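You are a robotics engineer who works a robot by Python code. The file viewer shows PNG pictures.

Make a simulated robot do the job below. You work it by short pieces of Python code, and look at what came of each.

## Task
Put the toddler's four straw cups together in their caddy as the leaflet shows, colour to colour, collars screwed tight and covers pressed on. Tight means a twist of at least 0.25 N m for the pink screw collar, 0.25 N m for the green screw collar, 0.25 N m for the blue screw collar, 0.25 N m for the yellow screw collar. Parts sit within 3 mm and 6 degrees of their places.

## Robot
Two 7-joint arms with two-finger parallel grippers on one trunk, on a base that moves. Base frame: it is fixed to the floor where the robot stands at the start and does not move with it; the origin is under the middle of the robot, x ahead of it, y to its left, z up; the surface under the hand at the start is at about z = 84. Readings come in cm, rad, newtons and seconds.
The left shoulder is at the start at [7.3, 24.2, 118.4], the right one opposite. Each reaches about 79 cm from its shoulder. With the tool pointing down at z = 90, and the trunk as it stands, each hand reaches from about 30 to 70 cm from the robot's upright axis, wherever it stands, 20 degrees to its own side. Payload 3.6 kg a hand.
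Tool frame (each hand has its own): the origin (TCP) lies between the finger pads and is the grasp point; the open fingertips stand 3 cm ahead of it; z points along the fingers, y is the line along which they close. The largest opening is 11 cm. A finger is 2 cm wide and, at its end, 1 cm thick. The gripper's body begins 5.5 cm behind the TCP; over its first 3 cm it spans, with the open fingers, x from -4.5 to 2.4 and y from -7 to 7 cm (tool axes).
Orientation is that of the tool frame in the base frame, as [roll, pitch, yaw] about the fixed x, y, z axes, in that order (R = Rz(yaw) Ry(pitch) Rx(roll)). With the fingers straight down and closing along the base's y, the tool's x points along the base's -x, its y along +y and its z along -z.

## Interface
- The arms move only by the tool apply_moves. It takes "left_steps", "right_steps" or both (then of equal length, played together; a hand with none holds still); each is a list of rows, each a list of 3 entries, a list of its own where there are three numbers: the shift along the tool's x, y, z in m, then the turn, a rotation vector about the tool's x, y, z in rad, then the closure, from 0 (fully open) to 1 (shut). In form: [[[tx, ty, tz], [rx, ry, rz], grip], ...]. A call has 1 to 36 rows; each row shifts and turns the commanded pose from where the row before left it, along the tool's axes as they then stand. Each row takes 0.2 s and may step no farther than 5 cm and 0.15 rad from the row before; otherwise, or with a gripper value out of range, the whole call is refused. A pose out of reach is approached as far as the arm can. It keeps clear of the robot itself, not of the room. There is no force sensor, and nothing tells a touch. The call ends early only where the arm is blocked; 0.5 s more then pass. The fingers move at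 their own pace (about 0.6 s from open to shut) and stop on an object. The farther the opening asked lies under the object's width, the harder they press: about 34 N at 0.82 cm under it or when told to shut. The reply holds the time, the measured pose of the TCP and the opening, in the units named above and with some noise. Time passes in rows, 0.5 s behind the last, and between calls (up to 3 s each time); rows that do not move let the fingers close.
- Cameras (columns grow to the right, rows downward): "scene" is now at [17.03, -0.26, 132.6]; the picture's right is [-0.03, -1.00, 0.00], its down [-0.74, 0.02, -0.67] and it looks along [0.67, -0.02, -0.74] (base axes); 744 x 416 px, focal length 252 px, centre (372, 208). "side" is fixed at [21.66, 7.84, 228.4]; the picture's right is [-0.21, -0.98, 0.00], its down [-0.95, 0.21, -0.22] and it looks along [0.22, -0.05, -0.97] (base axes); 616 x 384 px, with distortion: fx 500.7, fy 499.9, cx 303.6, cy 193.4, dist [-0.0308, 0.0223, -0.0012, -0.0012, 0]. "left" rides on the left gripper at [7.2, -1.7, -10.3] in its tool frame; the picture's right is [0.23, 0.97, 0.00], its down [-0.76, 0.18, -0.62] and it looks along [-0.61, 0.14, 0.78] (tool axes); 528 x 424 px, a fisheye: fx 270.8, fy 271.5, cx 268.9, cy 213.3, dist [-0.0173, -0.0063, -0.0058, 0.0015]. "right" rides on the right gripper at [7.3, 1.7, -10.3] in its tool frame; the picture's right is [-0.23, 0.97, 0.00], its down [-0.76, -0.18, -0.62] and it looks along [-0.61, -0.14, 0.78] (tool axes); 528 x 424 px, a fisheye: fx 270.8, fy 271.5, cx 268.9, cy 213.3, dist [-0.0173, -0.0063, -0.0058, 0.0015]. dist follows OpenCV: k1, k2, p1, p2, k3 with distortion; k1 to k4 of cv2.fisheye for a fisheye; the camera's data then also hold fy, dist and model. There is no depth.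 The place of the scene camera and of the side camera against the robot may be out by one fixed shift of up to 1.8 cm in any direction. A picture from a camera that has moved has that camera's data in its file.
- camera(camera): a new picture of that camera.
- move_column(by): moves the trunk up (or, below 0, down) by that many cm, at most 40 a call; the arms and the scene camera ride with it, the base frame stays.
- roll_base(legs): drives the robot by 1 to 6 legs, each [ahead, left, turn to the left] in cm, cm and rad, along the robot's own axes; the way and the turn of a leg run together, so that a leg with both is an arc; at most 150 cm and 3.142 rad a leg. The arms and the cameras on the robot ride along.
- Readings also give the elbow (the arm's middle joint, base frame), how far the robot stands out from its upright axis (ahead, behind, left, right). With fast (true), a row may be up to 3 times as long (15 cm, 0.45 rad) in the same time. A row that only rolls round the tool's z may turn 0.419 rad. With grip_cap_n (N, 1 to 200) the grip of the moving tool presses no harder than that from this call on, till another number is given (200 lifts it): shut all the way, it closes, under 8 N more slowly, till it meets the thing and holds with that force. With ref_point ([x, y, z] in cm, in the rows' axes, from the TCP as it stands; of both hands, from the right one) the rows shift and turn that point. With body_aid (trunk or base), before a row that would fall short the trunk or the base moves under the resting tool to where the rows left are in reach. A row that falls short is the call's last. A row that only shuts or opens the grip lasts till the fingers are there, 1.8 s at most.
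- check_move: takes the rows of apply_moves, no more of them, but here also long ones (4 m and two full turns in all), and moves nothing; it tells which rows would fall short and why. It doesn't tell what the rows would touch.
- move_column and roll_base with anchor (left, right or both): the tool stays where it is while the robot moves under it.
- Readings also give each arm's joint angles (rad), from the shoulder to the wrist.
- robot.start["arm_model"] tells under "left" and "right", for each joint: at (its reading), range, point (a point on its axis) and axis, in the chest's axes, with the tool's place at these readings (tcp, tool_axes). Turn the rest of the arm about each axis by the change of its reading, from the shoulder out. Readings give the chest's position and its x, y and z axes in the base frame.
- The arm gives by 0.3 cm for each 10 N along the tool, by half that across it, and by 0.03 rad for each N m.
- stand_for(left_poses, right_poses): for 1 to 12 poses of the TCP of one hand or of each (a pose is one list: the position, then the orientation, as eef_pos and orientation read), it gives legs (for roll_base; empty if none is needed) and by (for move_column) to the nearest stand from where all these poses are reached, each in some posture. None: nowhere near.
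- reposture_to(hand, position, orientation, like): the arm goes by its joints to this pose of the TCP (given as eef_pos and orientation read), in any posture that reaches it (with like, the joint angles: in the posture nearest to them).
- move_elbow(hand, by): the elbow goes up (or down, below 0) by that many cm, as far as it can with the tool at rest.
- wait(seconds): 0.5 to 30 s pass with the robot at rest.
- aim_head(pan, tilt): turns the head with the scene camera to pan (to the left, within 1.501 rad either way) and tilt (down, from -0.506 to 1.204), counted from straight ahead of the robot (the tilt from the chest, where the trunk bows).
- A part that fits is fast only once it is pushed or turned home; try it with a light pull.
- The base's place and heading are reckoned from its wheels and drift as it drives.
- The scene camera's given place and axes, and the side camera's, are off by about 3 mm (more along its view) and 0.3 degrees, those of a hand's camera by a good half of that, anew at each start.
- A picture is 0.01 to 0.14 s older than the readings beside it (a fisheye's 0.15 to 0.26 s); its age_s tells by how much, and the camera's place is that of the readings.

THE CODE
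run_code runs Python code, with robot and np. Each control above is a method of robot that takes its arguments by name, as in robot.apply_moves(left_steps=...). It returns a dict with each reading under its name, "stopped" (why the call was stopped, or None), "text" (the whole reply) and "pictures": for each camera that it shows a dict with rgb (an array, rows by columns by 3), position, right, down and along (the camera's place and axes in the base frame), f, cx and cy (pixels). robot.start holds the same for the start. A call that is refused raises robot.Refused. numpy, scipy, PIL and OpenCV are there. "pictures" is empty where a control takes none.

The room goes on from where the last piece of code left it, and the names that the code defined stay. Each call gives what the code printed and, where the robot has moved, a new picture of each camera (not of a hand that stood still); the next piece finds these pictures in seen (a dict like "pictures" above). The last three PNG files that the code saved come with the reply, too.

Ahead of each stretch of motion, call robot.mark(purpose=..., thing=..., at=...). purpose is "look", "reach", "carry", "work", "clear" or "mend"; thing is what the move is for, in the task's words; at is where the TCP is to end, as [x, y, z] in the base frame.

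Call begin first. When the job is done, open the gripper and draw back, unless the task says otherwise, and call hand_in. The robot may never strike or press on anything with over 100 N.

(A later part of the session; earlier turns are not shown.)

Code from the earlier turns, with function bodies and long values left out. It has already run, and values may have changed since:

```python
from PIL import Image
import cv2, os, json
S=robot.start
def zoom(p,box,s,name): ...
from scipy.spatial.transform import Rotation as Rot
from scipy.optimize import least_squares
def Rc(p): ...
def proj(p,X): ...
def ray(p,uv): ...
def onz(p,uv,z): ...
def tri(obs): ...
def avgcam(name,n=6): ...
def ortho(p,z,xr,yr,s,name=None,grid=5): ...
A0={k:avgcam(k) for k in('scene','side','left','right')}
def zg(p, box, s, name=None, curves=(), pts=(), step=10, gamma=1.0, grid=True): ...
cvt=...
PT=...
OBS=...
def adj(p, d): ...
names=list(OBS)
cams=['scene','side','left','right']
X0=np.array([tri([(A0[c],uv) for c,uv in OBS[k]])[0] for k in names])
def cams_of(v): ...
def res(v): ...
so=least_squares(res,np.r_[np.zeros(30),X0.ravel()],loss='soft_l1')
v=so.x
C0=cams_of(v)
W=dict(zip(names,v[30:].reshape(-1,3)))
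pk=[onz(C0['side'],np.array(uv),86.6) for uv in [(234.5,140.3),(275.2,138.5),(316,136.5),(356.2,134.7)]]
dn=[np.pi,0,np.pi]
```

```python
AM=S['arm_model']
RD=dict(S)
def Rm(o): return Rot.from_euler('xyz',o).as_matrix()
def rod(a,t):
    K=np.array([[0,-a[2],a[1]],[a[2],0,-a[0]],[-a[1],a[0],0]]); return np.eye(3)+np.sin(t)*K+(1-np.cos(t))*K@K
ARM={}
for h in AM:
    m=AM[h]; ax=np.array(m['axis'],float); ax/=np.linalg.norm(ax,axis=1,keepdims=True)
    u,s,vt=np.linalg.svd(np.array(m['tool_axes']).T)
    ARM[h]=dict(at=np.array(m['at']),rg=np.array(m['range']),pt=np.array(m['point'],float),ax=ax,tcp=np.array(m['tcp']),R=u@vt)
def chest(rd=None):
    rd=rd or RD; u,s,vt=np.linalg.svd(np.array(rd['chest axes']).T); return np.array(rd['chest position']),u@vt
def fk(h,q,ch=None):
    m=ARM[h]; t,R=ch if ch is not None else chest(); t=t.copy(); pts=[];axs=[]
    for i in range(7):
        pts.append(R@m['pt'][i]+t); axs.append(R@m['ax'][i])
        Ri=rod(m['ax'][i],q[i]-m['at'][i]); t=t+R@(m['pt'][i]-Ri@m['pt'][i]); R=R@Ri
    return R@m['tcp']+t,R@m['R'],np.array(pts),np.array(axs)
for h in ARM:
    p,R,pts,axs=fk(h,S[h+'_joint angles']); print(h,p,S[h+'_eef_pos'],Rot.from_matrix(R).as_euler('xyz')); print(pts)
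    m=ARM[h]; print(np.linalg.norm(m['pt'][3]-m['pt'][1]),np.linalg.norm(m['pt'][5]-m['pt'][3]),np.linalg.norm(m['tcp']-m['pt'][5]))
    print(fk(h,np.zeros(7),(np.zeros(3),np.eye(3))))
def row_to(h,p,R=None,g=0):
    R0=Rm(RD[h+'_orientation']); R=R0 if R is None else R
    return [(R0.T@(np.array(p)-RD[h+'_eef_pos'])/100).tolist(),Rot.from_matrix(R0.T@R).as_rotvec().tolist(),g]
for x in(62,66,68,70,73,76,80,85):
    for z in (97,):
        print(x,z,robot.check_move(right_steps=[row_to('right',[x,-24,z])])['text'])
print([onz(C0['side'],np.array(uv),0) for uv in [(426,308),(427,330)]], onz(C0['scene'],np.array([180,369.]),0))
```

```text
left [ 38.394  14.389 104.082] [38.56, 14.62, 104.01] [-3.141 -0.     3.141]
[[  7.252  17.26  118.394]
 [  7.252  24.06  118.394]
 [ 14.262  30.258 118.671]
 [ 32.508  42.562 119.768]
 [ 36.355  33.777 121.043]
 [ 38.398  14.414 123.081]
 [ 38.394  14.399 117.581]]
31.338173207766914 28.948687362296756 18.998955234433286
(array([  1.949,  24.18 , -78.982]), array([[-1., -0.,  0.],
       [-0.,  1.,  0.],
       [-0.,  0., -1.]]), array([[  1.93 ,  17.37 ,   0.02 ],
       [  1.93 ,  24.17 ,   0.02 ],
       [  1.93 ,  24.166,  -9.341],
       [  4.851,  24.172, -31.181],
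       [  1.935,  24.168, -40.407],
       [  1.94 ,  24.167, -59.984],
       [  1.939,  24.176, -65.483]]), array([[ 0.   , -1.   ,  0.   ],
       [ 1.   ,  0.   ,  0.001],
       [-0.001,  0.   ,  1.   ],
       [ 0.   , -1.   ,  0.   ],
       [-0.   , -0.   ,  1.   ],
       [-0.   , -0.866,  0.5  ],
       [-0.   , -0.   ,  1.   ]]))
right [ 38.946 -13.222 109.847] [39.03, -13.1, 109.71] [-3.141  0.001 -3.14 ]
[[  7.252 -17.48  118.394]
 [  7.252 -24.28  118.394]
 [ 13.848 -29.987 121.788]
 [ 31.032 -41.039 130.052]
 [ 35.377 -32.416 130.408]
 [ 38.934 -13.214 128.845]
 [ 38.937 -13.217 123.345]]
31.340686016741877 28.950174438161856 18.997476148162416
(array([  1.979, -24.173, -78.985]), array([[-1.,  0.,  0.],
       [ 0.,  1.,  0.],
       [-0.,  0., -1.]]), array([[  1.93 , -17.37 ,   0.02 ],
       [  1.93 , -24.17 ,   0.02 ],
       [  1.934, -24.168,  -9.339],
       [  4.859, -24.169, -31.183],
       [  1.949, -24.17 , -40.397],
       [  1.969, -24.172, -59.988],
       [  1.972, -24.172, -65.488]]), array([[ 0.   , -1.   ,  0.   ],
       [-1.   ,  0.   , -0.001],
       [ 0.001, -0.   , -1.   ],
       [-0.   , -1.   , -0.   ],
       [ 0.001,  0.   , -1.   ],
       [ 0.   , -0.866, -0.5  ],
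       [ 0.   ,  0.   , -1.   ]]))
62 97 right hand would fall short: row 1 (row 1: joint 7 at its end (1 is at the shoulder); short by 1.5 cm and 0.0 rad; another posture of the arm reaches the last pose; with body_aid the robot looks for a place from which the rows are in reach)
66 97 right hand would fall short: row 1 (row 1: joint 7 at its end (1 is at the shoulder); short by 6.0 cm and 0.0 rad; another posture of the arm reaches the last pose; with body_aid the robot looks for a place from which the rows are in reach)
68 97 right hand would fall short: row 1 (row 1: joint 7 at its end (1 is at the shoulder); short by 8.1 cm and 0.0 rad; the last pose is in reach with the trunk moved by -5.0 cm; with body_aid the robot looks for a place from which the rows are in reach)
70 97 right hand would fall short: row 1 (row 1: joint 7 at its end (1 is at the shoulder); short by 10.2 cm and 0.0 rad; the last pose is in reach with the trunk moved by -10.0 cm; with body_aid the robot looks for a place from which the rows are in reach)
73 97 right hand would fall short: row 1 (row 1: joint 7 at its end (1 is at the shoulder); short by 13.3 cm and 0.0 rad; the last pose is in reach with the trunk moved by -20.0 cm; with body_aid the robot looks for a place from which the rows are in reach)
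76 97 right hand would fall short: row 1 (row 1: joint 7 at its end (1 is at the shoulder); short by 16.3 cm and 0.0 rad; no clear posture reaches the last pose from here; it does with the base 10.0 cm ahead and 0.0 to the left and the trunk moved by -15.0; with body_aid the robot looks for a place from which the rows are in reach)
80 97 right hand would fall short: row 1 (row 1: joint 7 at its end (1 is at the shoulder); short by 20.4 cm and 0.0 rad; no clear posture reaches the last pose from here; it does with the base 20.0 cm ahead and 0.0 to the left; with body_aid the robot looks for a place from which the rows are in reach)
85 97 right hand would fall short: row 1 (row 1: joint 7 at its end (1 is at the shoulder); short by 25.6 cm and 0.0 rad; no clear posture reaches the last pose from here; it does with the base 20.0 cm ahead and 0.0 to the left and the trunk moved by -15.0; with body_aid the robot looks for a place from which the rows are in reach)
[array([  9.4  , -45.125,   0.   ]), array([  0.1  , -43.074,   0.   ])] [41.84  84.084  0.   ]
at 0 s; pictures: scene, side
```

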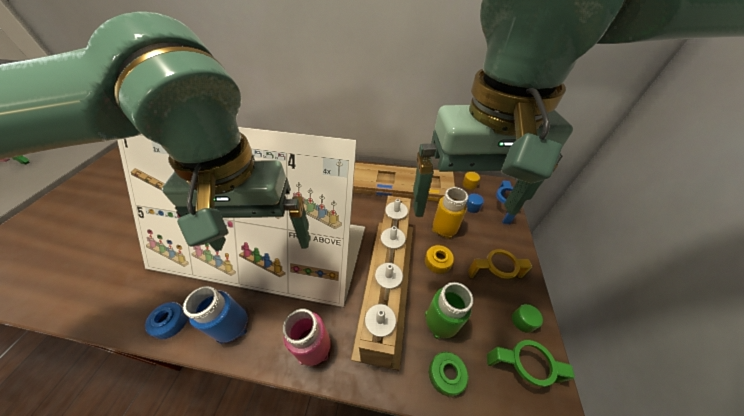

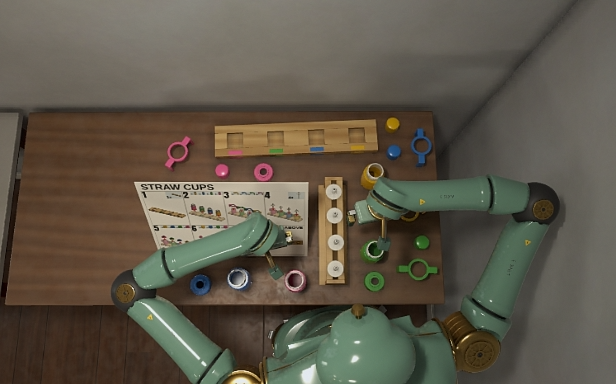

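```python
PHI=np.arctan2(-(39.942-14.044),(90.309+30.437)); print(PHI)
RT=Rot.from_euler('z',PHI).as_matrix()
def toT(p): return np.asarray(p,float)@RT
def frT(p): return np.asarray(p,float)@RT.T
def upd(r):
    for k,v in r.items():
        if k not in('pictures','text'): RD[k]=v
    return r
robot.mark(purpose='look',thing='room between trunk and table',at=RD['right_eef_pos'])
r=upd(robot.aim_head(pan=-0.03,tilt=1.2)); print(r['text'])
p=avgcam('scene',3); SC1=p; print({a:b for a,b in p.items() if a not in('rgb','all')})
zg(p,(0,0,744,416),2,'a.png',gamma=0.6,step=50)
```

```text
-0.211282232503248
time_s: 1.2
left_eef_pos: [38.56, 14.62, 104.02]
left_orientation: [-3.14, 0.002, 3.141]
left_gripper_width: 10.99
left_joint angles: [1.759, 0.724, -1.449, 2.182, -2.155, 2.061, -2.372]
left_elbow: [32.39, 42.62, 119.88]
right_eef_pos: [39.03, -13.1, 109.71]
right_orientation: [-3.141, 0.0, 3.141]
right_gripper_width: 11.0
right_joint angles: [2.194, 0.656, -1.749, 2.093, -1.751, 1.801, -2.318]
right_elbow: [31.09, -40.87, 130.12]
trunk travel left (down, up): [-30.0, 46.3]
robot x, y, heading: [-0.14, -0.37, -0.005]
stands out: [45.0, 27.8, 49.1, 47.5]
chest position: [5.34, -0.11, 118.66]
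chest axes: [[0.989, 0.0, -0.1479], [0.0, 1.0, 0.0], [0.1479, 0.0, 0.989]]
head pan, tilt: [-0.03, 1.199]
{'position': array([ 14.16,  -0.18, 129.75]), 'right': array([-0.03, -1.  ,  0.  ]), 'down': array([-0.932,  0.028, -0.363]), 'along': array([ 0.362, -0.011, -0.932]), 'f': 251.5, 'cx': 372.0, 'cy': 208.0, 'age_s': 0.116}
at 1 s; pictures: scene, side, a.png
```

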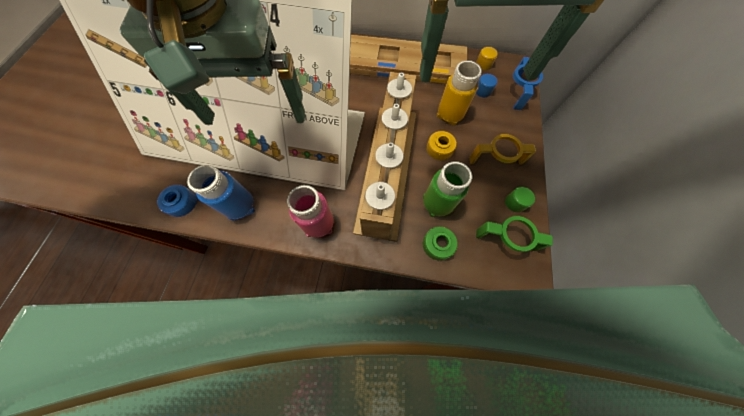

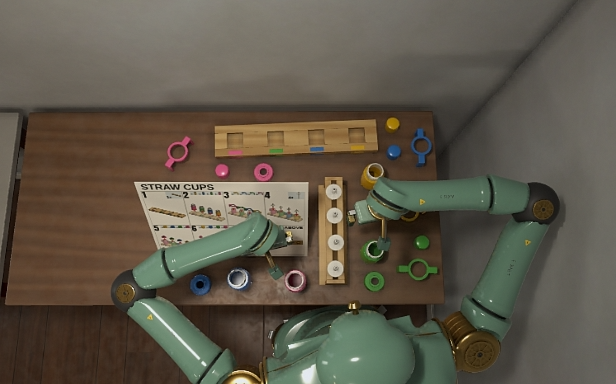

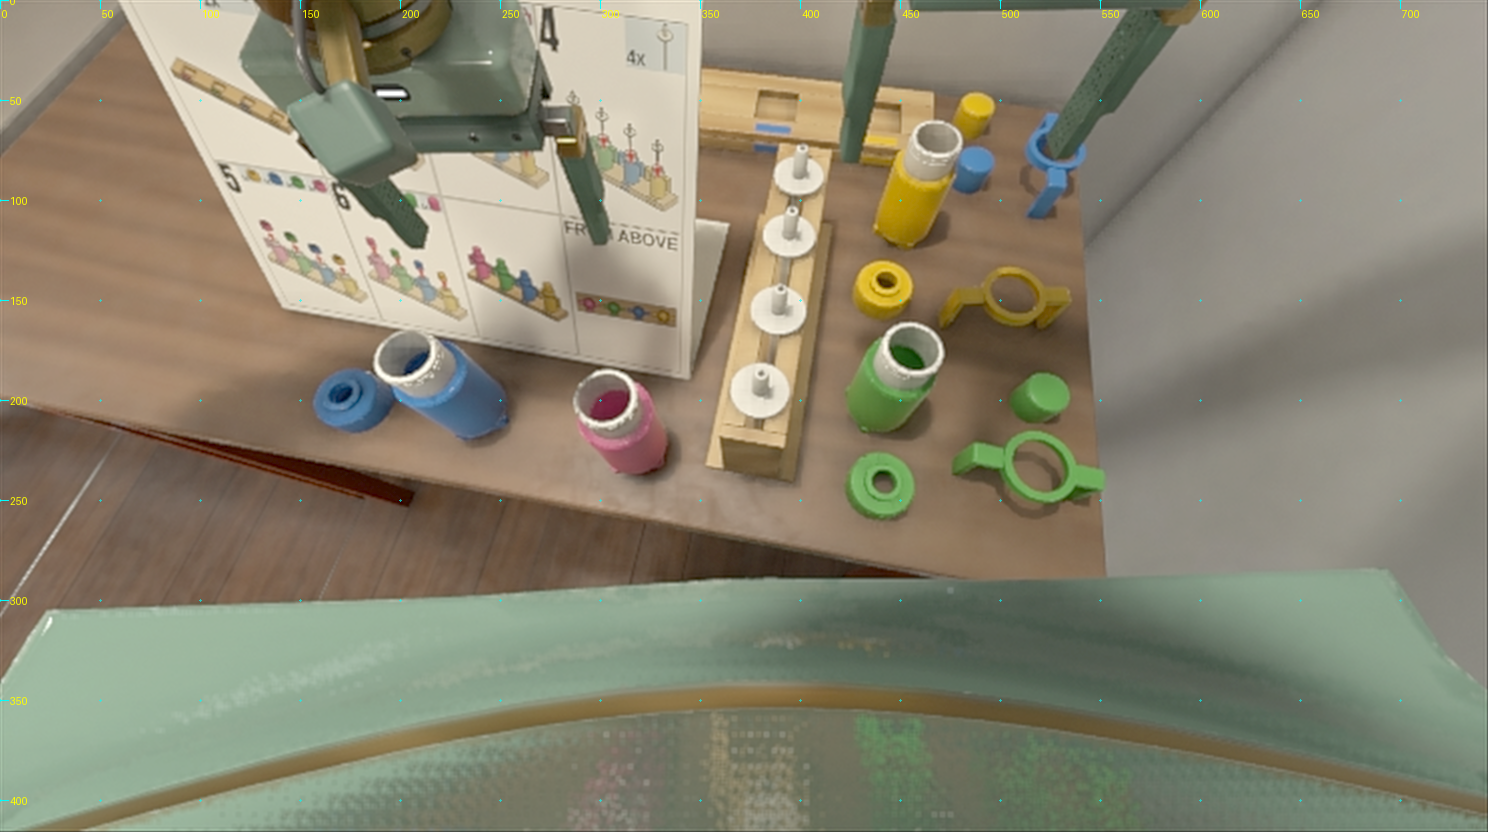

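```python
zg(A0['side'],(400,0,616,200),5,'a.png',gamma=0.7)
zg(A0['scene'],(500,0,744,260),4,'b.png',gamma=0.7)
for k in W: print(k,toT(W[k]))
print([toT(p) for p in pk])
print('table',[toT(onz(C0['side'],np.array(uv),84.2)) for uv in [(5,304),(443,303.5),(432,111),(30,113),(250,304)]])
```

```text
s1 [29.305  4.157 97.663]
s2 [36.276  3.901 97.651]
s3 [43.571  4.143 97.659]
s4 [50.198  4.26  97.6  ]
d1 [29.351  4.127 94.556]
d2 [36.32   3.921 94.618]
d3 [43.618  4.147 94.684]
d4 [50.257  4.273 94.675]
rimY [55.846 -7.199 95.477]
rimG [34.328 -6.409 95.253]
rimB [26.925 29.925 95.695]
rimP [26.27  14.701 95.777]
tagB [65.175  8.538 86.583]
lfBR [33.761 11.507 84.448]
lfTR [ 48.99   11.349 110.42 ]
lfBL [33.861 53.264 84.932]
covB [ 64.37  -14.254  86.944]
covG [ 37.274 -21.236  86.817]
covY [ 72.991 -14.2    86.865]
colY [46.732 -5.847 86.773]
colG [26.422 -7.27  86.729]
colB [25.607 41.281 86.98 ]
rkFR [54.673  1.781 93.941]
rkFL [54.559  6.598 94.029]
rkNL [25.676  6.539 93.482]
rkNR [25.527  1.715 94.447]
rkB [25.617  8.091 84.81 ]
cadFR [74.455 -9.206 86.7  ]
hG [ 29.469 -19.278  88.482]
hY [ 46.008 -17.362  88.352]
colP [58.164 24.289 86.8  ]
covP [58.525 36.406 86.9  ]
hP [63.798 49.193 88.4  ]
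hB [ 65.594 -22.038  88.4  ]
lfTL [ 49.141  53.701 110.4  ]
[array([67.75 , 32.852, 86.6  ]), array([68.286, 20.783, 86.6  ]), array([68.889,  8.665, 86.6  ]), array([69.436, -3.309, 86.6  ])]
table [array([20.115, 96.677, 84.2  ]), array([ 20.115, -26.815,  84.2  ]), array([ 77.942, -27.082,  84.2  ]), array([77.577, 96.36 , 84.2  ]), array([20.196, 27.503, 84.2  ])]
at 1 s; pictures: a.png, b.png
```

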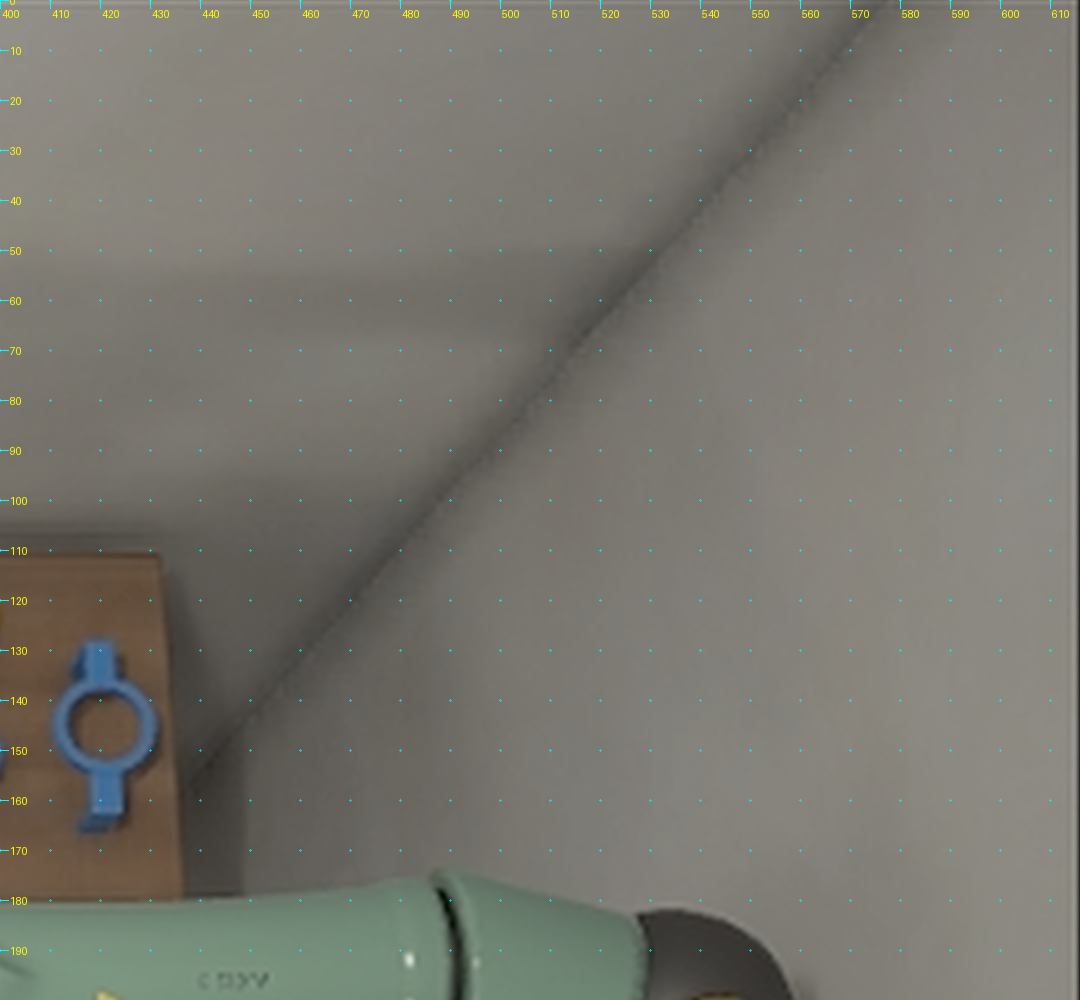

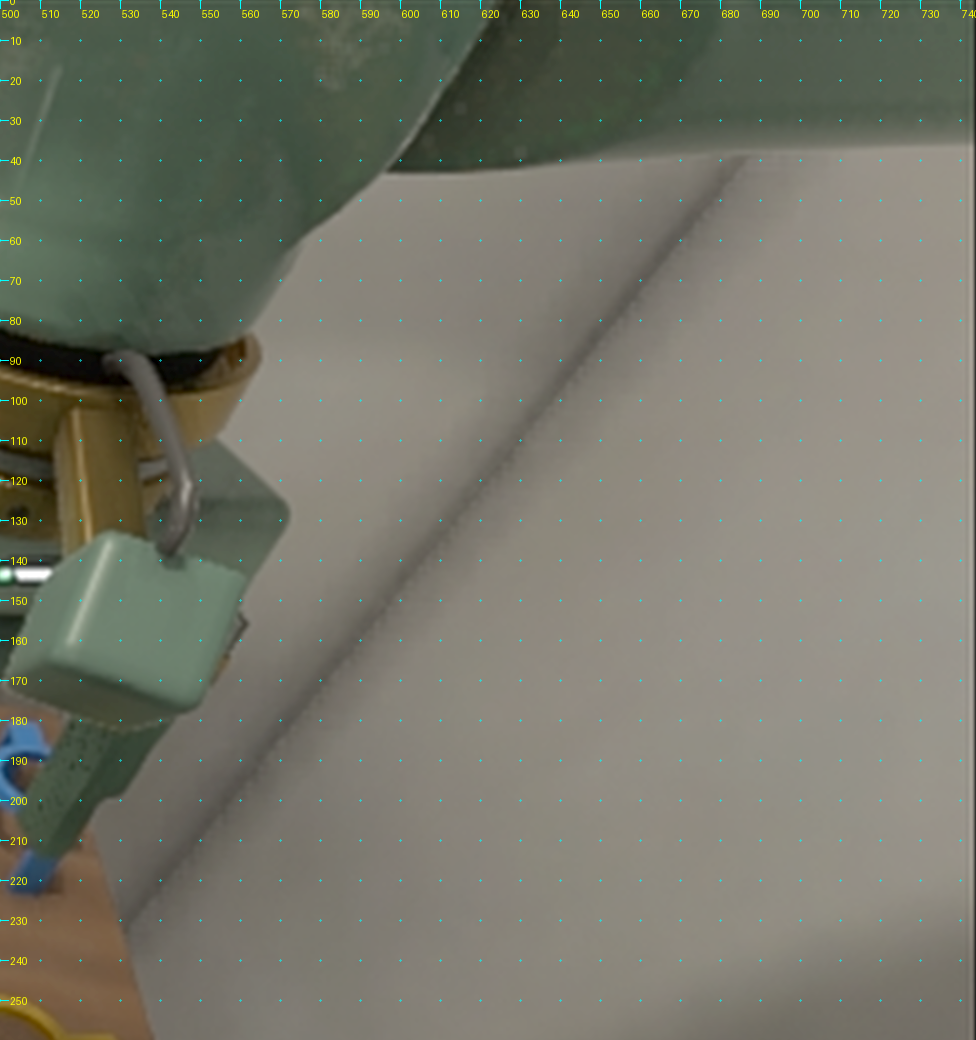

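```python
def az(p,uv):
    d=toT(ray(p,np.array(uv,float))); o=toT(p['position']); return o[:2],d[1]/d[0]
for p,uvs in[(C0['side'],[(440,154.5),(500,86),(577,0)]),(C0['scene'],[(532,230),(610,134),(685,40)])]:
    for uv in uvs:
        o,s=az(p,uv); print(o,s,[round(o[1]+s*(x-o[0]),1) for x in(78,80,82,84)])
for uv in[(426.5,310),(429,310),(432,310),(434,310)]: print(uv,toT(onz(C0['side'],np.array(uv),0)),toT(onz(C0['side'],np.array(uv),8)))
zg(A0['side'],(405,290,455,340),16,'a.png',gamma=0.6,step=5)

ZS=np.array([1.93,24.17,0.02]); 
def sp1(a,u,v):
    u=u-a*(a@u); v=v-a*(a@v); return np.arctan2(a@np.cross(u,v),u@v)
def sp2(a1,a2,u,v):
    c=a1@a2; al=(c*(a2@u)-a1@v)/(c*c-1); be=(c*(a1@v)-a2@u)/(c*c-1); n=np.cross(a1,a2)
    g2=(u@u-al*al-be*be-2*al*be*c)/(n@n)
    if g2<0: return []
    out=[]
    for g in(np.sqrt(g2),-np.sqrt(g2)):
        z=al*a1+be*a2+g*n; out.append((sp1(a1,z,v),sp1(a2,u,z)))
    return out
def three(a1,a2,a3,R):
    out=[]
    for t1,t2 in sp2(a1,a2,a3,R@a3):
        M=(rod(a1,t1)@rod(a2,t2)).T@R; e=np.cross(a3,a2); out.append((t1,t2,sp1(a3,e,M@e)))
    return out
Z0={}
for h in ARM:
    p,R,pts,axs=fk(h,np.zeros(7),(np.zeros(3),np.eye(3))); Z0[h]=(p,R,pts,axs)
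def ik(h,p,R,psi,ch=None):
    # psi=0: elbow highest; positive: outward
    t,Cq=ch if ch is not None else chest(); p0,R0,pts,ax=Z0[h]; rg=ARM[h]['rg']
    w=Cq.T@(np.asarray(p)-R[:,2]*19.0-t); Rt=Cq.T@R
    Sh,E,Wr=pts[1],pts[3],pts[5]; a=np.linalg.norm(E-Sh); b=np.linalg.norm(Wr-E); d=np.linalg.norm(w-Sh)
    c=(d*d-a*a-b*b)/(2*a*b)
    if abs(c)>1: return []
    q4=np.arccos(c)+sp1(ax[3],Wr-E,E-Sh)
    if not rg[3][0]<=q4<=rg[3][1]: return []
    w0=E+rod(ax[3],q4)@(Wr-E)-Sh; n0=w0/np.linalg.norm(w0); e0=E-Sh; e0=e0-n0*(n0@e0); e0/=np.linalg.norm(e0)
    n=(w-Sh)/d; up=Cq.T@np.array([0,0,1.]); up=up-n*(n@up); up/=np.linalg.norm(up)
    o=np.cross(up,n)*(1 if h=='left' else -1); e=up*np.cos(psi)+o*np.sin(psi)
    Rs=np.stack([n,e,np.cross(n,e)],1)@np.stack([n0,e0,np.cross(n0,e0)],1).T
    Rw=(Rs@rod(ax[3],q4)).T@Rt@R0.T; out=[]
    for A in three(ax[0],ax[1],ax[2],Rs):
        for B in three(ax[4],ax[5],ax[6],Rw):
            q=np.r_[A,q4,B]
            if np.all(q>=rg[:,0]) and np.all(q<=rg[:,1]): out.append(q)
    return out
def swivel(h,q,ch=None):
    p,R,pts,ax=fk(h,q,ch); n=pts[5]-pts[1]; n/=np.linalg.norm(n); up=np.array([0,0,1.]); up=up-n*(n@up); up/=np.linalg.norm(up)
    o=np.cross(up,n)*(1 if h=='left' else -1); e=pts[3]-pts[1]; return np.arctan2(e@o,e@up)
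for h in ARM:
    q=S[h+'_joint angles']; p,R,_,_=fk(h,q); ps=swivel(h,q); print(h,ps,ik(h,p,R,ps))
```

```text
[19.333 12.551] -0.9228051138177316 [np.float64(-41.6), np.float64(-43.4), np.float64(-45.3), np.float64(-47.1)]
[19.333 12.551] -0.9180538487494841 [np.float64(-41.3), np.float64(-43.1), np.float64(-45.0), np.float64(-46.8)]
[19.333 12.551] -0.9212134574852375 [np.float64(-41.5), np.float64(-43.3), np.float64(-45.2), np.float64(-47.0)]
[17.38   3.208] -0.7362206913970296 [np.float64(-41.4), np.float64(-42.9), np.float64(-44.4), np.float64(-45.8)]
[17.38   3.208] -0.743638805814267 [np.float64(-41.9), np.float64(-43.4), np.float64(-44.8), np.float64(-46.3)]
[17.38   3.208] -0.7439863745797866 [np.float64(-41.9), np.float64(-43.4), np.float64(-44.9), np.float64(-46.4)]
(426.5, 310) [ 17.781 -42.328   0.   ] [ 17.835 -40.401   8.   ]
(429, 310) [ 17.774 -43.446   0.   ] [ 17.828 -41.48    8.   ]
(432, 310) [ 17.765 -44.787   0.   ] [ 17.82  -42.775   8.   ]
(434, 310) [ 17.759 -45.682   0.   ] [ 17.814 -43.638   8.   ]
left 1.6222201145146067 [array([ 1.759,  0.724, -1.449,  2.182,  2.377, -2.061,  2.16 ]), array([ 1.759,  0.724, -1.449,  2.182, -2.155,  2.061, -2.372])]
right 1.3185568998611785 [array([ 2.194,  0.656, -1.749,  2.093,  2.516, -1.8  ,  1.949]), array([ 2.194,  0.656, -1.749,  2.093, -1.751,  1.801, -2.318]), array([-0.947,  2.486,  1.392,  2.093,  2.516, -1.8  ,  1.949]), array([-0.947,  2.486,  1.392,  2.093, -1.751,  1.801, -2.318])]
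at 1 s; pictures: a.png
```

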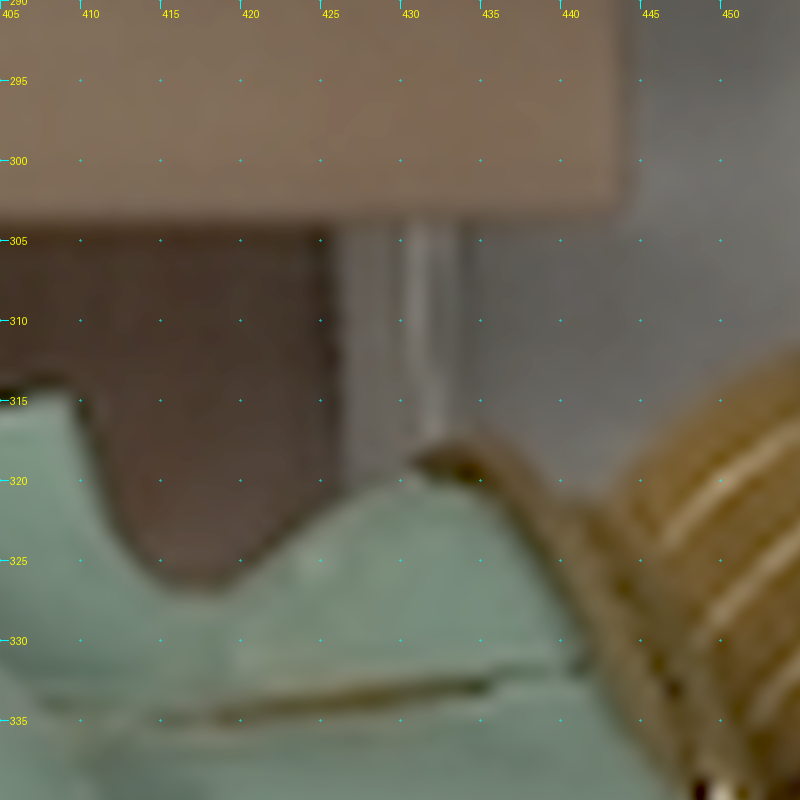

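```python
def circ(c,r,n=72,a0=0,a1=2*np.pi):
    a=np.linspace(a0,a1,n); return np.stack([c[0]+r*np.cos(a),c[1]+r*np.sin(a),np.full(n,c[2])],1)
def sq(c,w,a,w2=None):
    w2=w2 or w; R=Rot.from_euler('z',a).as_matrix(); P=np.array([[1,1,0],[-1,1,0],[-1,-1,0],[1,-1,0],[1,1,0]])*[w/2,w2/2,0]
    P=np.concatenate([np.linspace(P[i],P[i+1],8) for i in range(4)]); return P@R.T+c
def around(p,X,half_cm,name=None,size=700,**k):
    uv=proj(p,X); h=half_cm*p['f']/np.linalg.norm(np.asarray(X)-p['position'])*1.15
    return zg(p,(uv[0]-h,uv[1]-h,uv[0]+h,uv[1]+h),size/(2*h),name,**k)
def tile(ims,name,cols=None):
    cols=cols or len(ims); w=max(i.width for i in ims); hh=max(i.height for i in ims); rows=-(-len(ims)//cols)
    T=Image.new('RGB',(w*cols,hh*rows))
    for i,m in enumerate(ims): T.paste(m,((i%cols)*w,(i//cols)*hh))
    T.save(name)
C1=adj(SC1,v[:6]); C1['position']=C1['position']+v[24:27]
def cupcurves(c,zr=95.45,zb=84.2):
    return [circ([c[0],c[1],zr],2.15),circ([c[0],c[1],zr-2.7],2.05),circ([c[0],c[1],zr-2.9],2.9),circ([c[0],c[1],zb+1.2],2.9)]
ims=[]
for k,cs in[('rimY',[C0['scene'],C1,C0['right']]),('rimG',[C0['scene'],C1,C0['right']]),('rimB',[C0['scene'],C1,C0['left']]),('rimP',[C0['scene'],C1,C0['right']])]:
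    for p in cs: ims.append(around(p,W[k]-[0,0,5.5],7,size=500,curves=cupcurves(W[k]),gamma=0.7))
tile(ims[:6],'a.png',3); tile(ims[6:],'b.png',3)
```

```text
at 1 s; pictures: a.png, b.png
```

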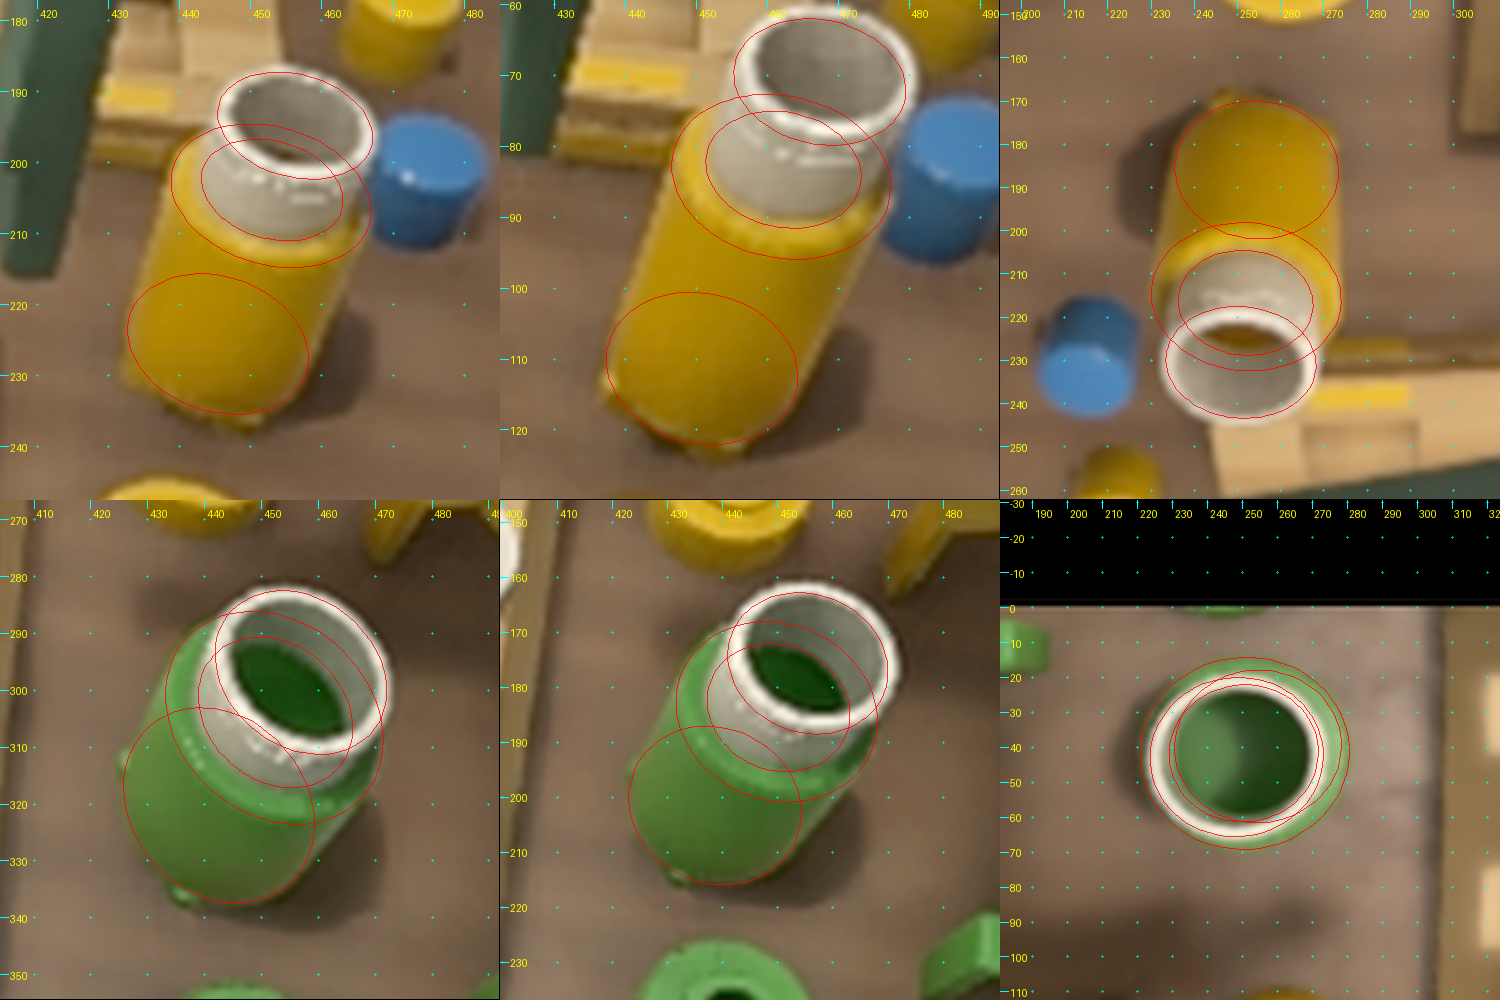

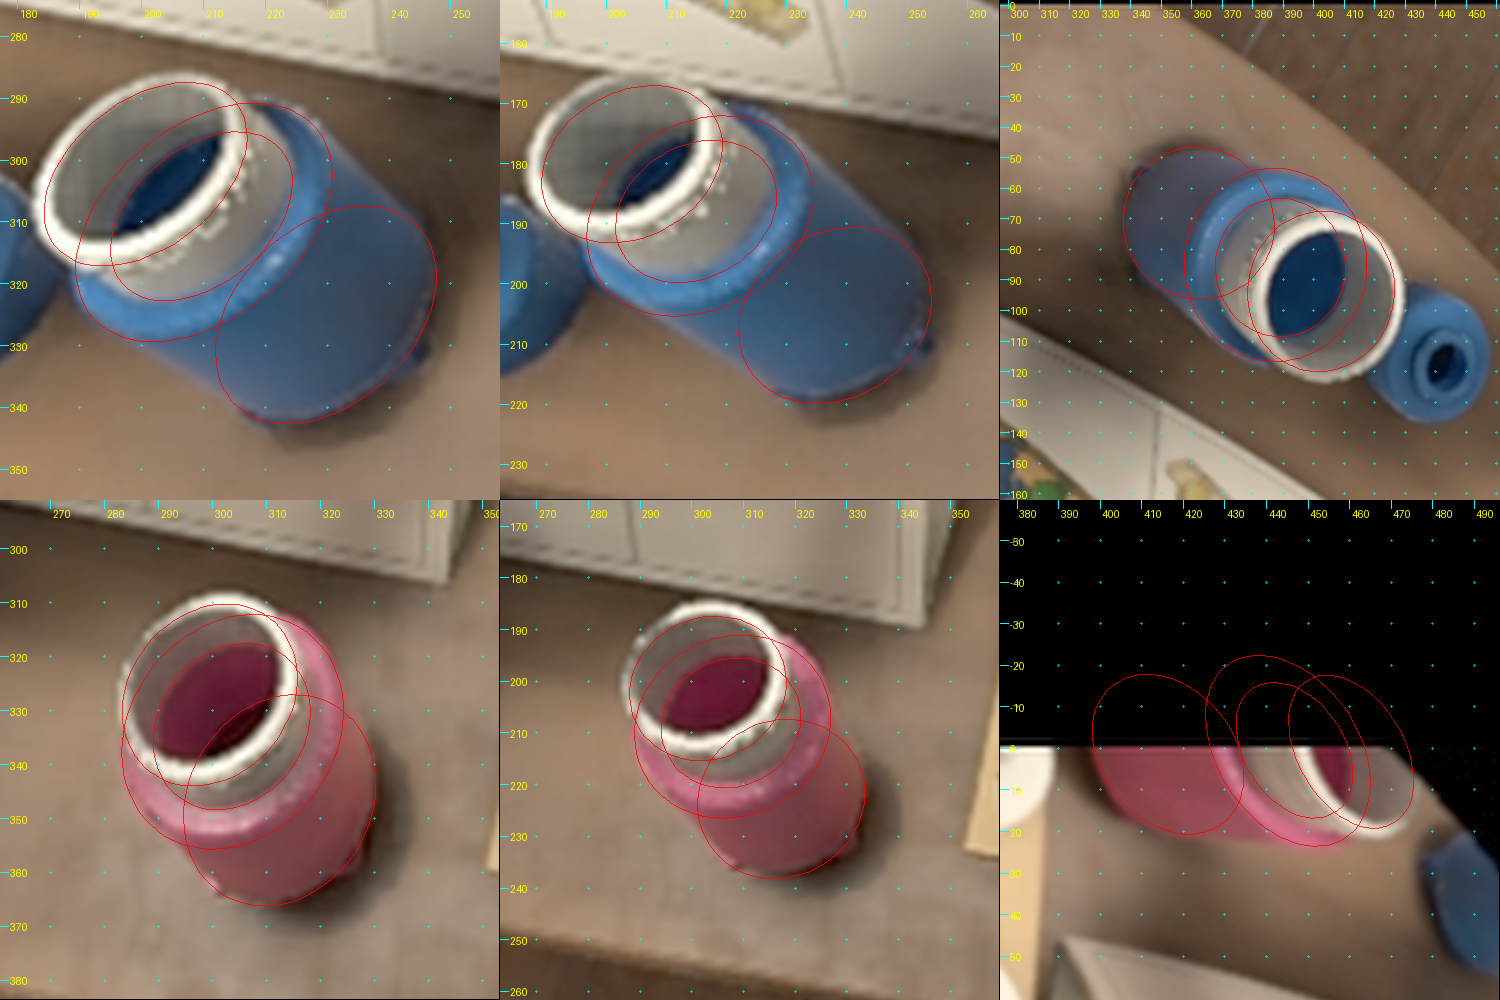

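```python
for k,L in dict(rimY=[(C0['scene'],(447.7,236.2)),(C0['scene'],(432.5,230)),(C0['right'],(246.5,168.5)),(C0['right'],(272,178)),(C1,(452.3,123.5)),(C1,(436.3,115.5))],
  rimG=[(C0['scene'],(435.8,336)),(C0['scene'],(426,312)),(C1,(431.8,214.7)),(C1,(423.2,195.5))],
  rimB=[(C0['scene'],(244.5,331)),(C0['scene'],(217,341)),(C0['left'],(342.5,55.5)),(C1,(253,210)),(C1,(228,218.5))],
  rimP=[(C0['scene'],(300.5,362.5)),(C0['scene'],(326,358.5)),(C1,(308.3,235)),(C1,(330.3,232))]).items():
    for p,uv in L:
        d=toT(onz(p,np.array(uv),85.2)-W[k]); a=np.degrees(np.arctan2(d[1],d[0])); print(k,round(np.hypot(d[0],d[1]),2),round(a,1),'face',round((a-45+45)%90-45,1))
d=toT(pk[0]-pk[3]); print('caddy yaw in T',np.degrees(np.arctan2(-d[0],d[1])),np.linalg.norm(d)/3)
CA=np.arctan2(-d[0],d[1])+PHI
ims=[]
for p,c in[(C0['side'],pk[2]),(C0['scene'],pk[2]),(C1,pk[2]),(C0['side'],pk[0]),(C0['side'],pk[3]),(C0['right'],pk[3])]:
    ims.append(around(p,c,5,size=500,curves=[sq(c,4.7,CA)],gamma=0.8))
tile(ims,'a.png',3)
# the leaflet's last picture, straightened
lf=[W['lfBL'],W['lfBR'],W['lfTR']]
def plane_view(p,O,U,V,w,h,s):
    a,b=np.meshgrid(np.arange(0,w,1/s),np.arange(0,h,1/s)); X=O+a[...,None]*U+b[...,None]*V
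    uv=proj(p,X).astype(np.float32); return Image.fromarray(cv2.remap(p['rgb'],uv[...,0],uv[...,1],cv2.INTER_LANCZOS4))
U=frT([0,-1,0]); V=W['lfBR']-W['lfTR']; V/=np.linalg.norm(V)
im=plane_view(C0['left'],W['lfBR']-U*22-V*11,U,V,22,9,65); Image.fromarray((255*(np.array(im)/255.)**0.6).astype(np.uint8)).save('b.png')
```

```text
rimY 2.97 -169.6 face -34.6
rimY 3.37 121.8 face -13.2
rimY 3.23 -161.3 face -26.3
rimY 3.02 116.6 face -18.4
rimY 3.12 -168.9 face -33.9
rimY 3.32 118.1 face -16.9
rimG 3.06 159.5 face 24.5
rimG 2.99 73.1 face 28.1
rimG 2.96 161.5 face 26.5
rimG 2.99 75.8 face 30.8
rimB 2.97 -100.2 face 34.8
rimB 2.9 163.8 face 28.8
rimB 2.87 -97.3 face 37.7
rimB 2.96 -97.8 face 37.2
rimB 2.95 160.9 face 25.9
rimP 2.84 156.4 face 21.4
rimP 3.01 -116.6 face 18.4
rimP 2.7 157.6 face 22.6
rimP 2.96 -115.3 face 19.7
caddy yaw in T 2.670628025950175 12.066862000115952
at 1 s; pictures: a.png, b.png
```

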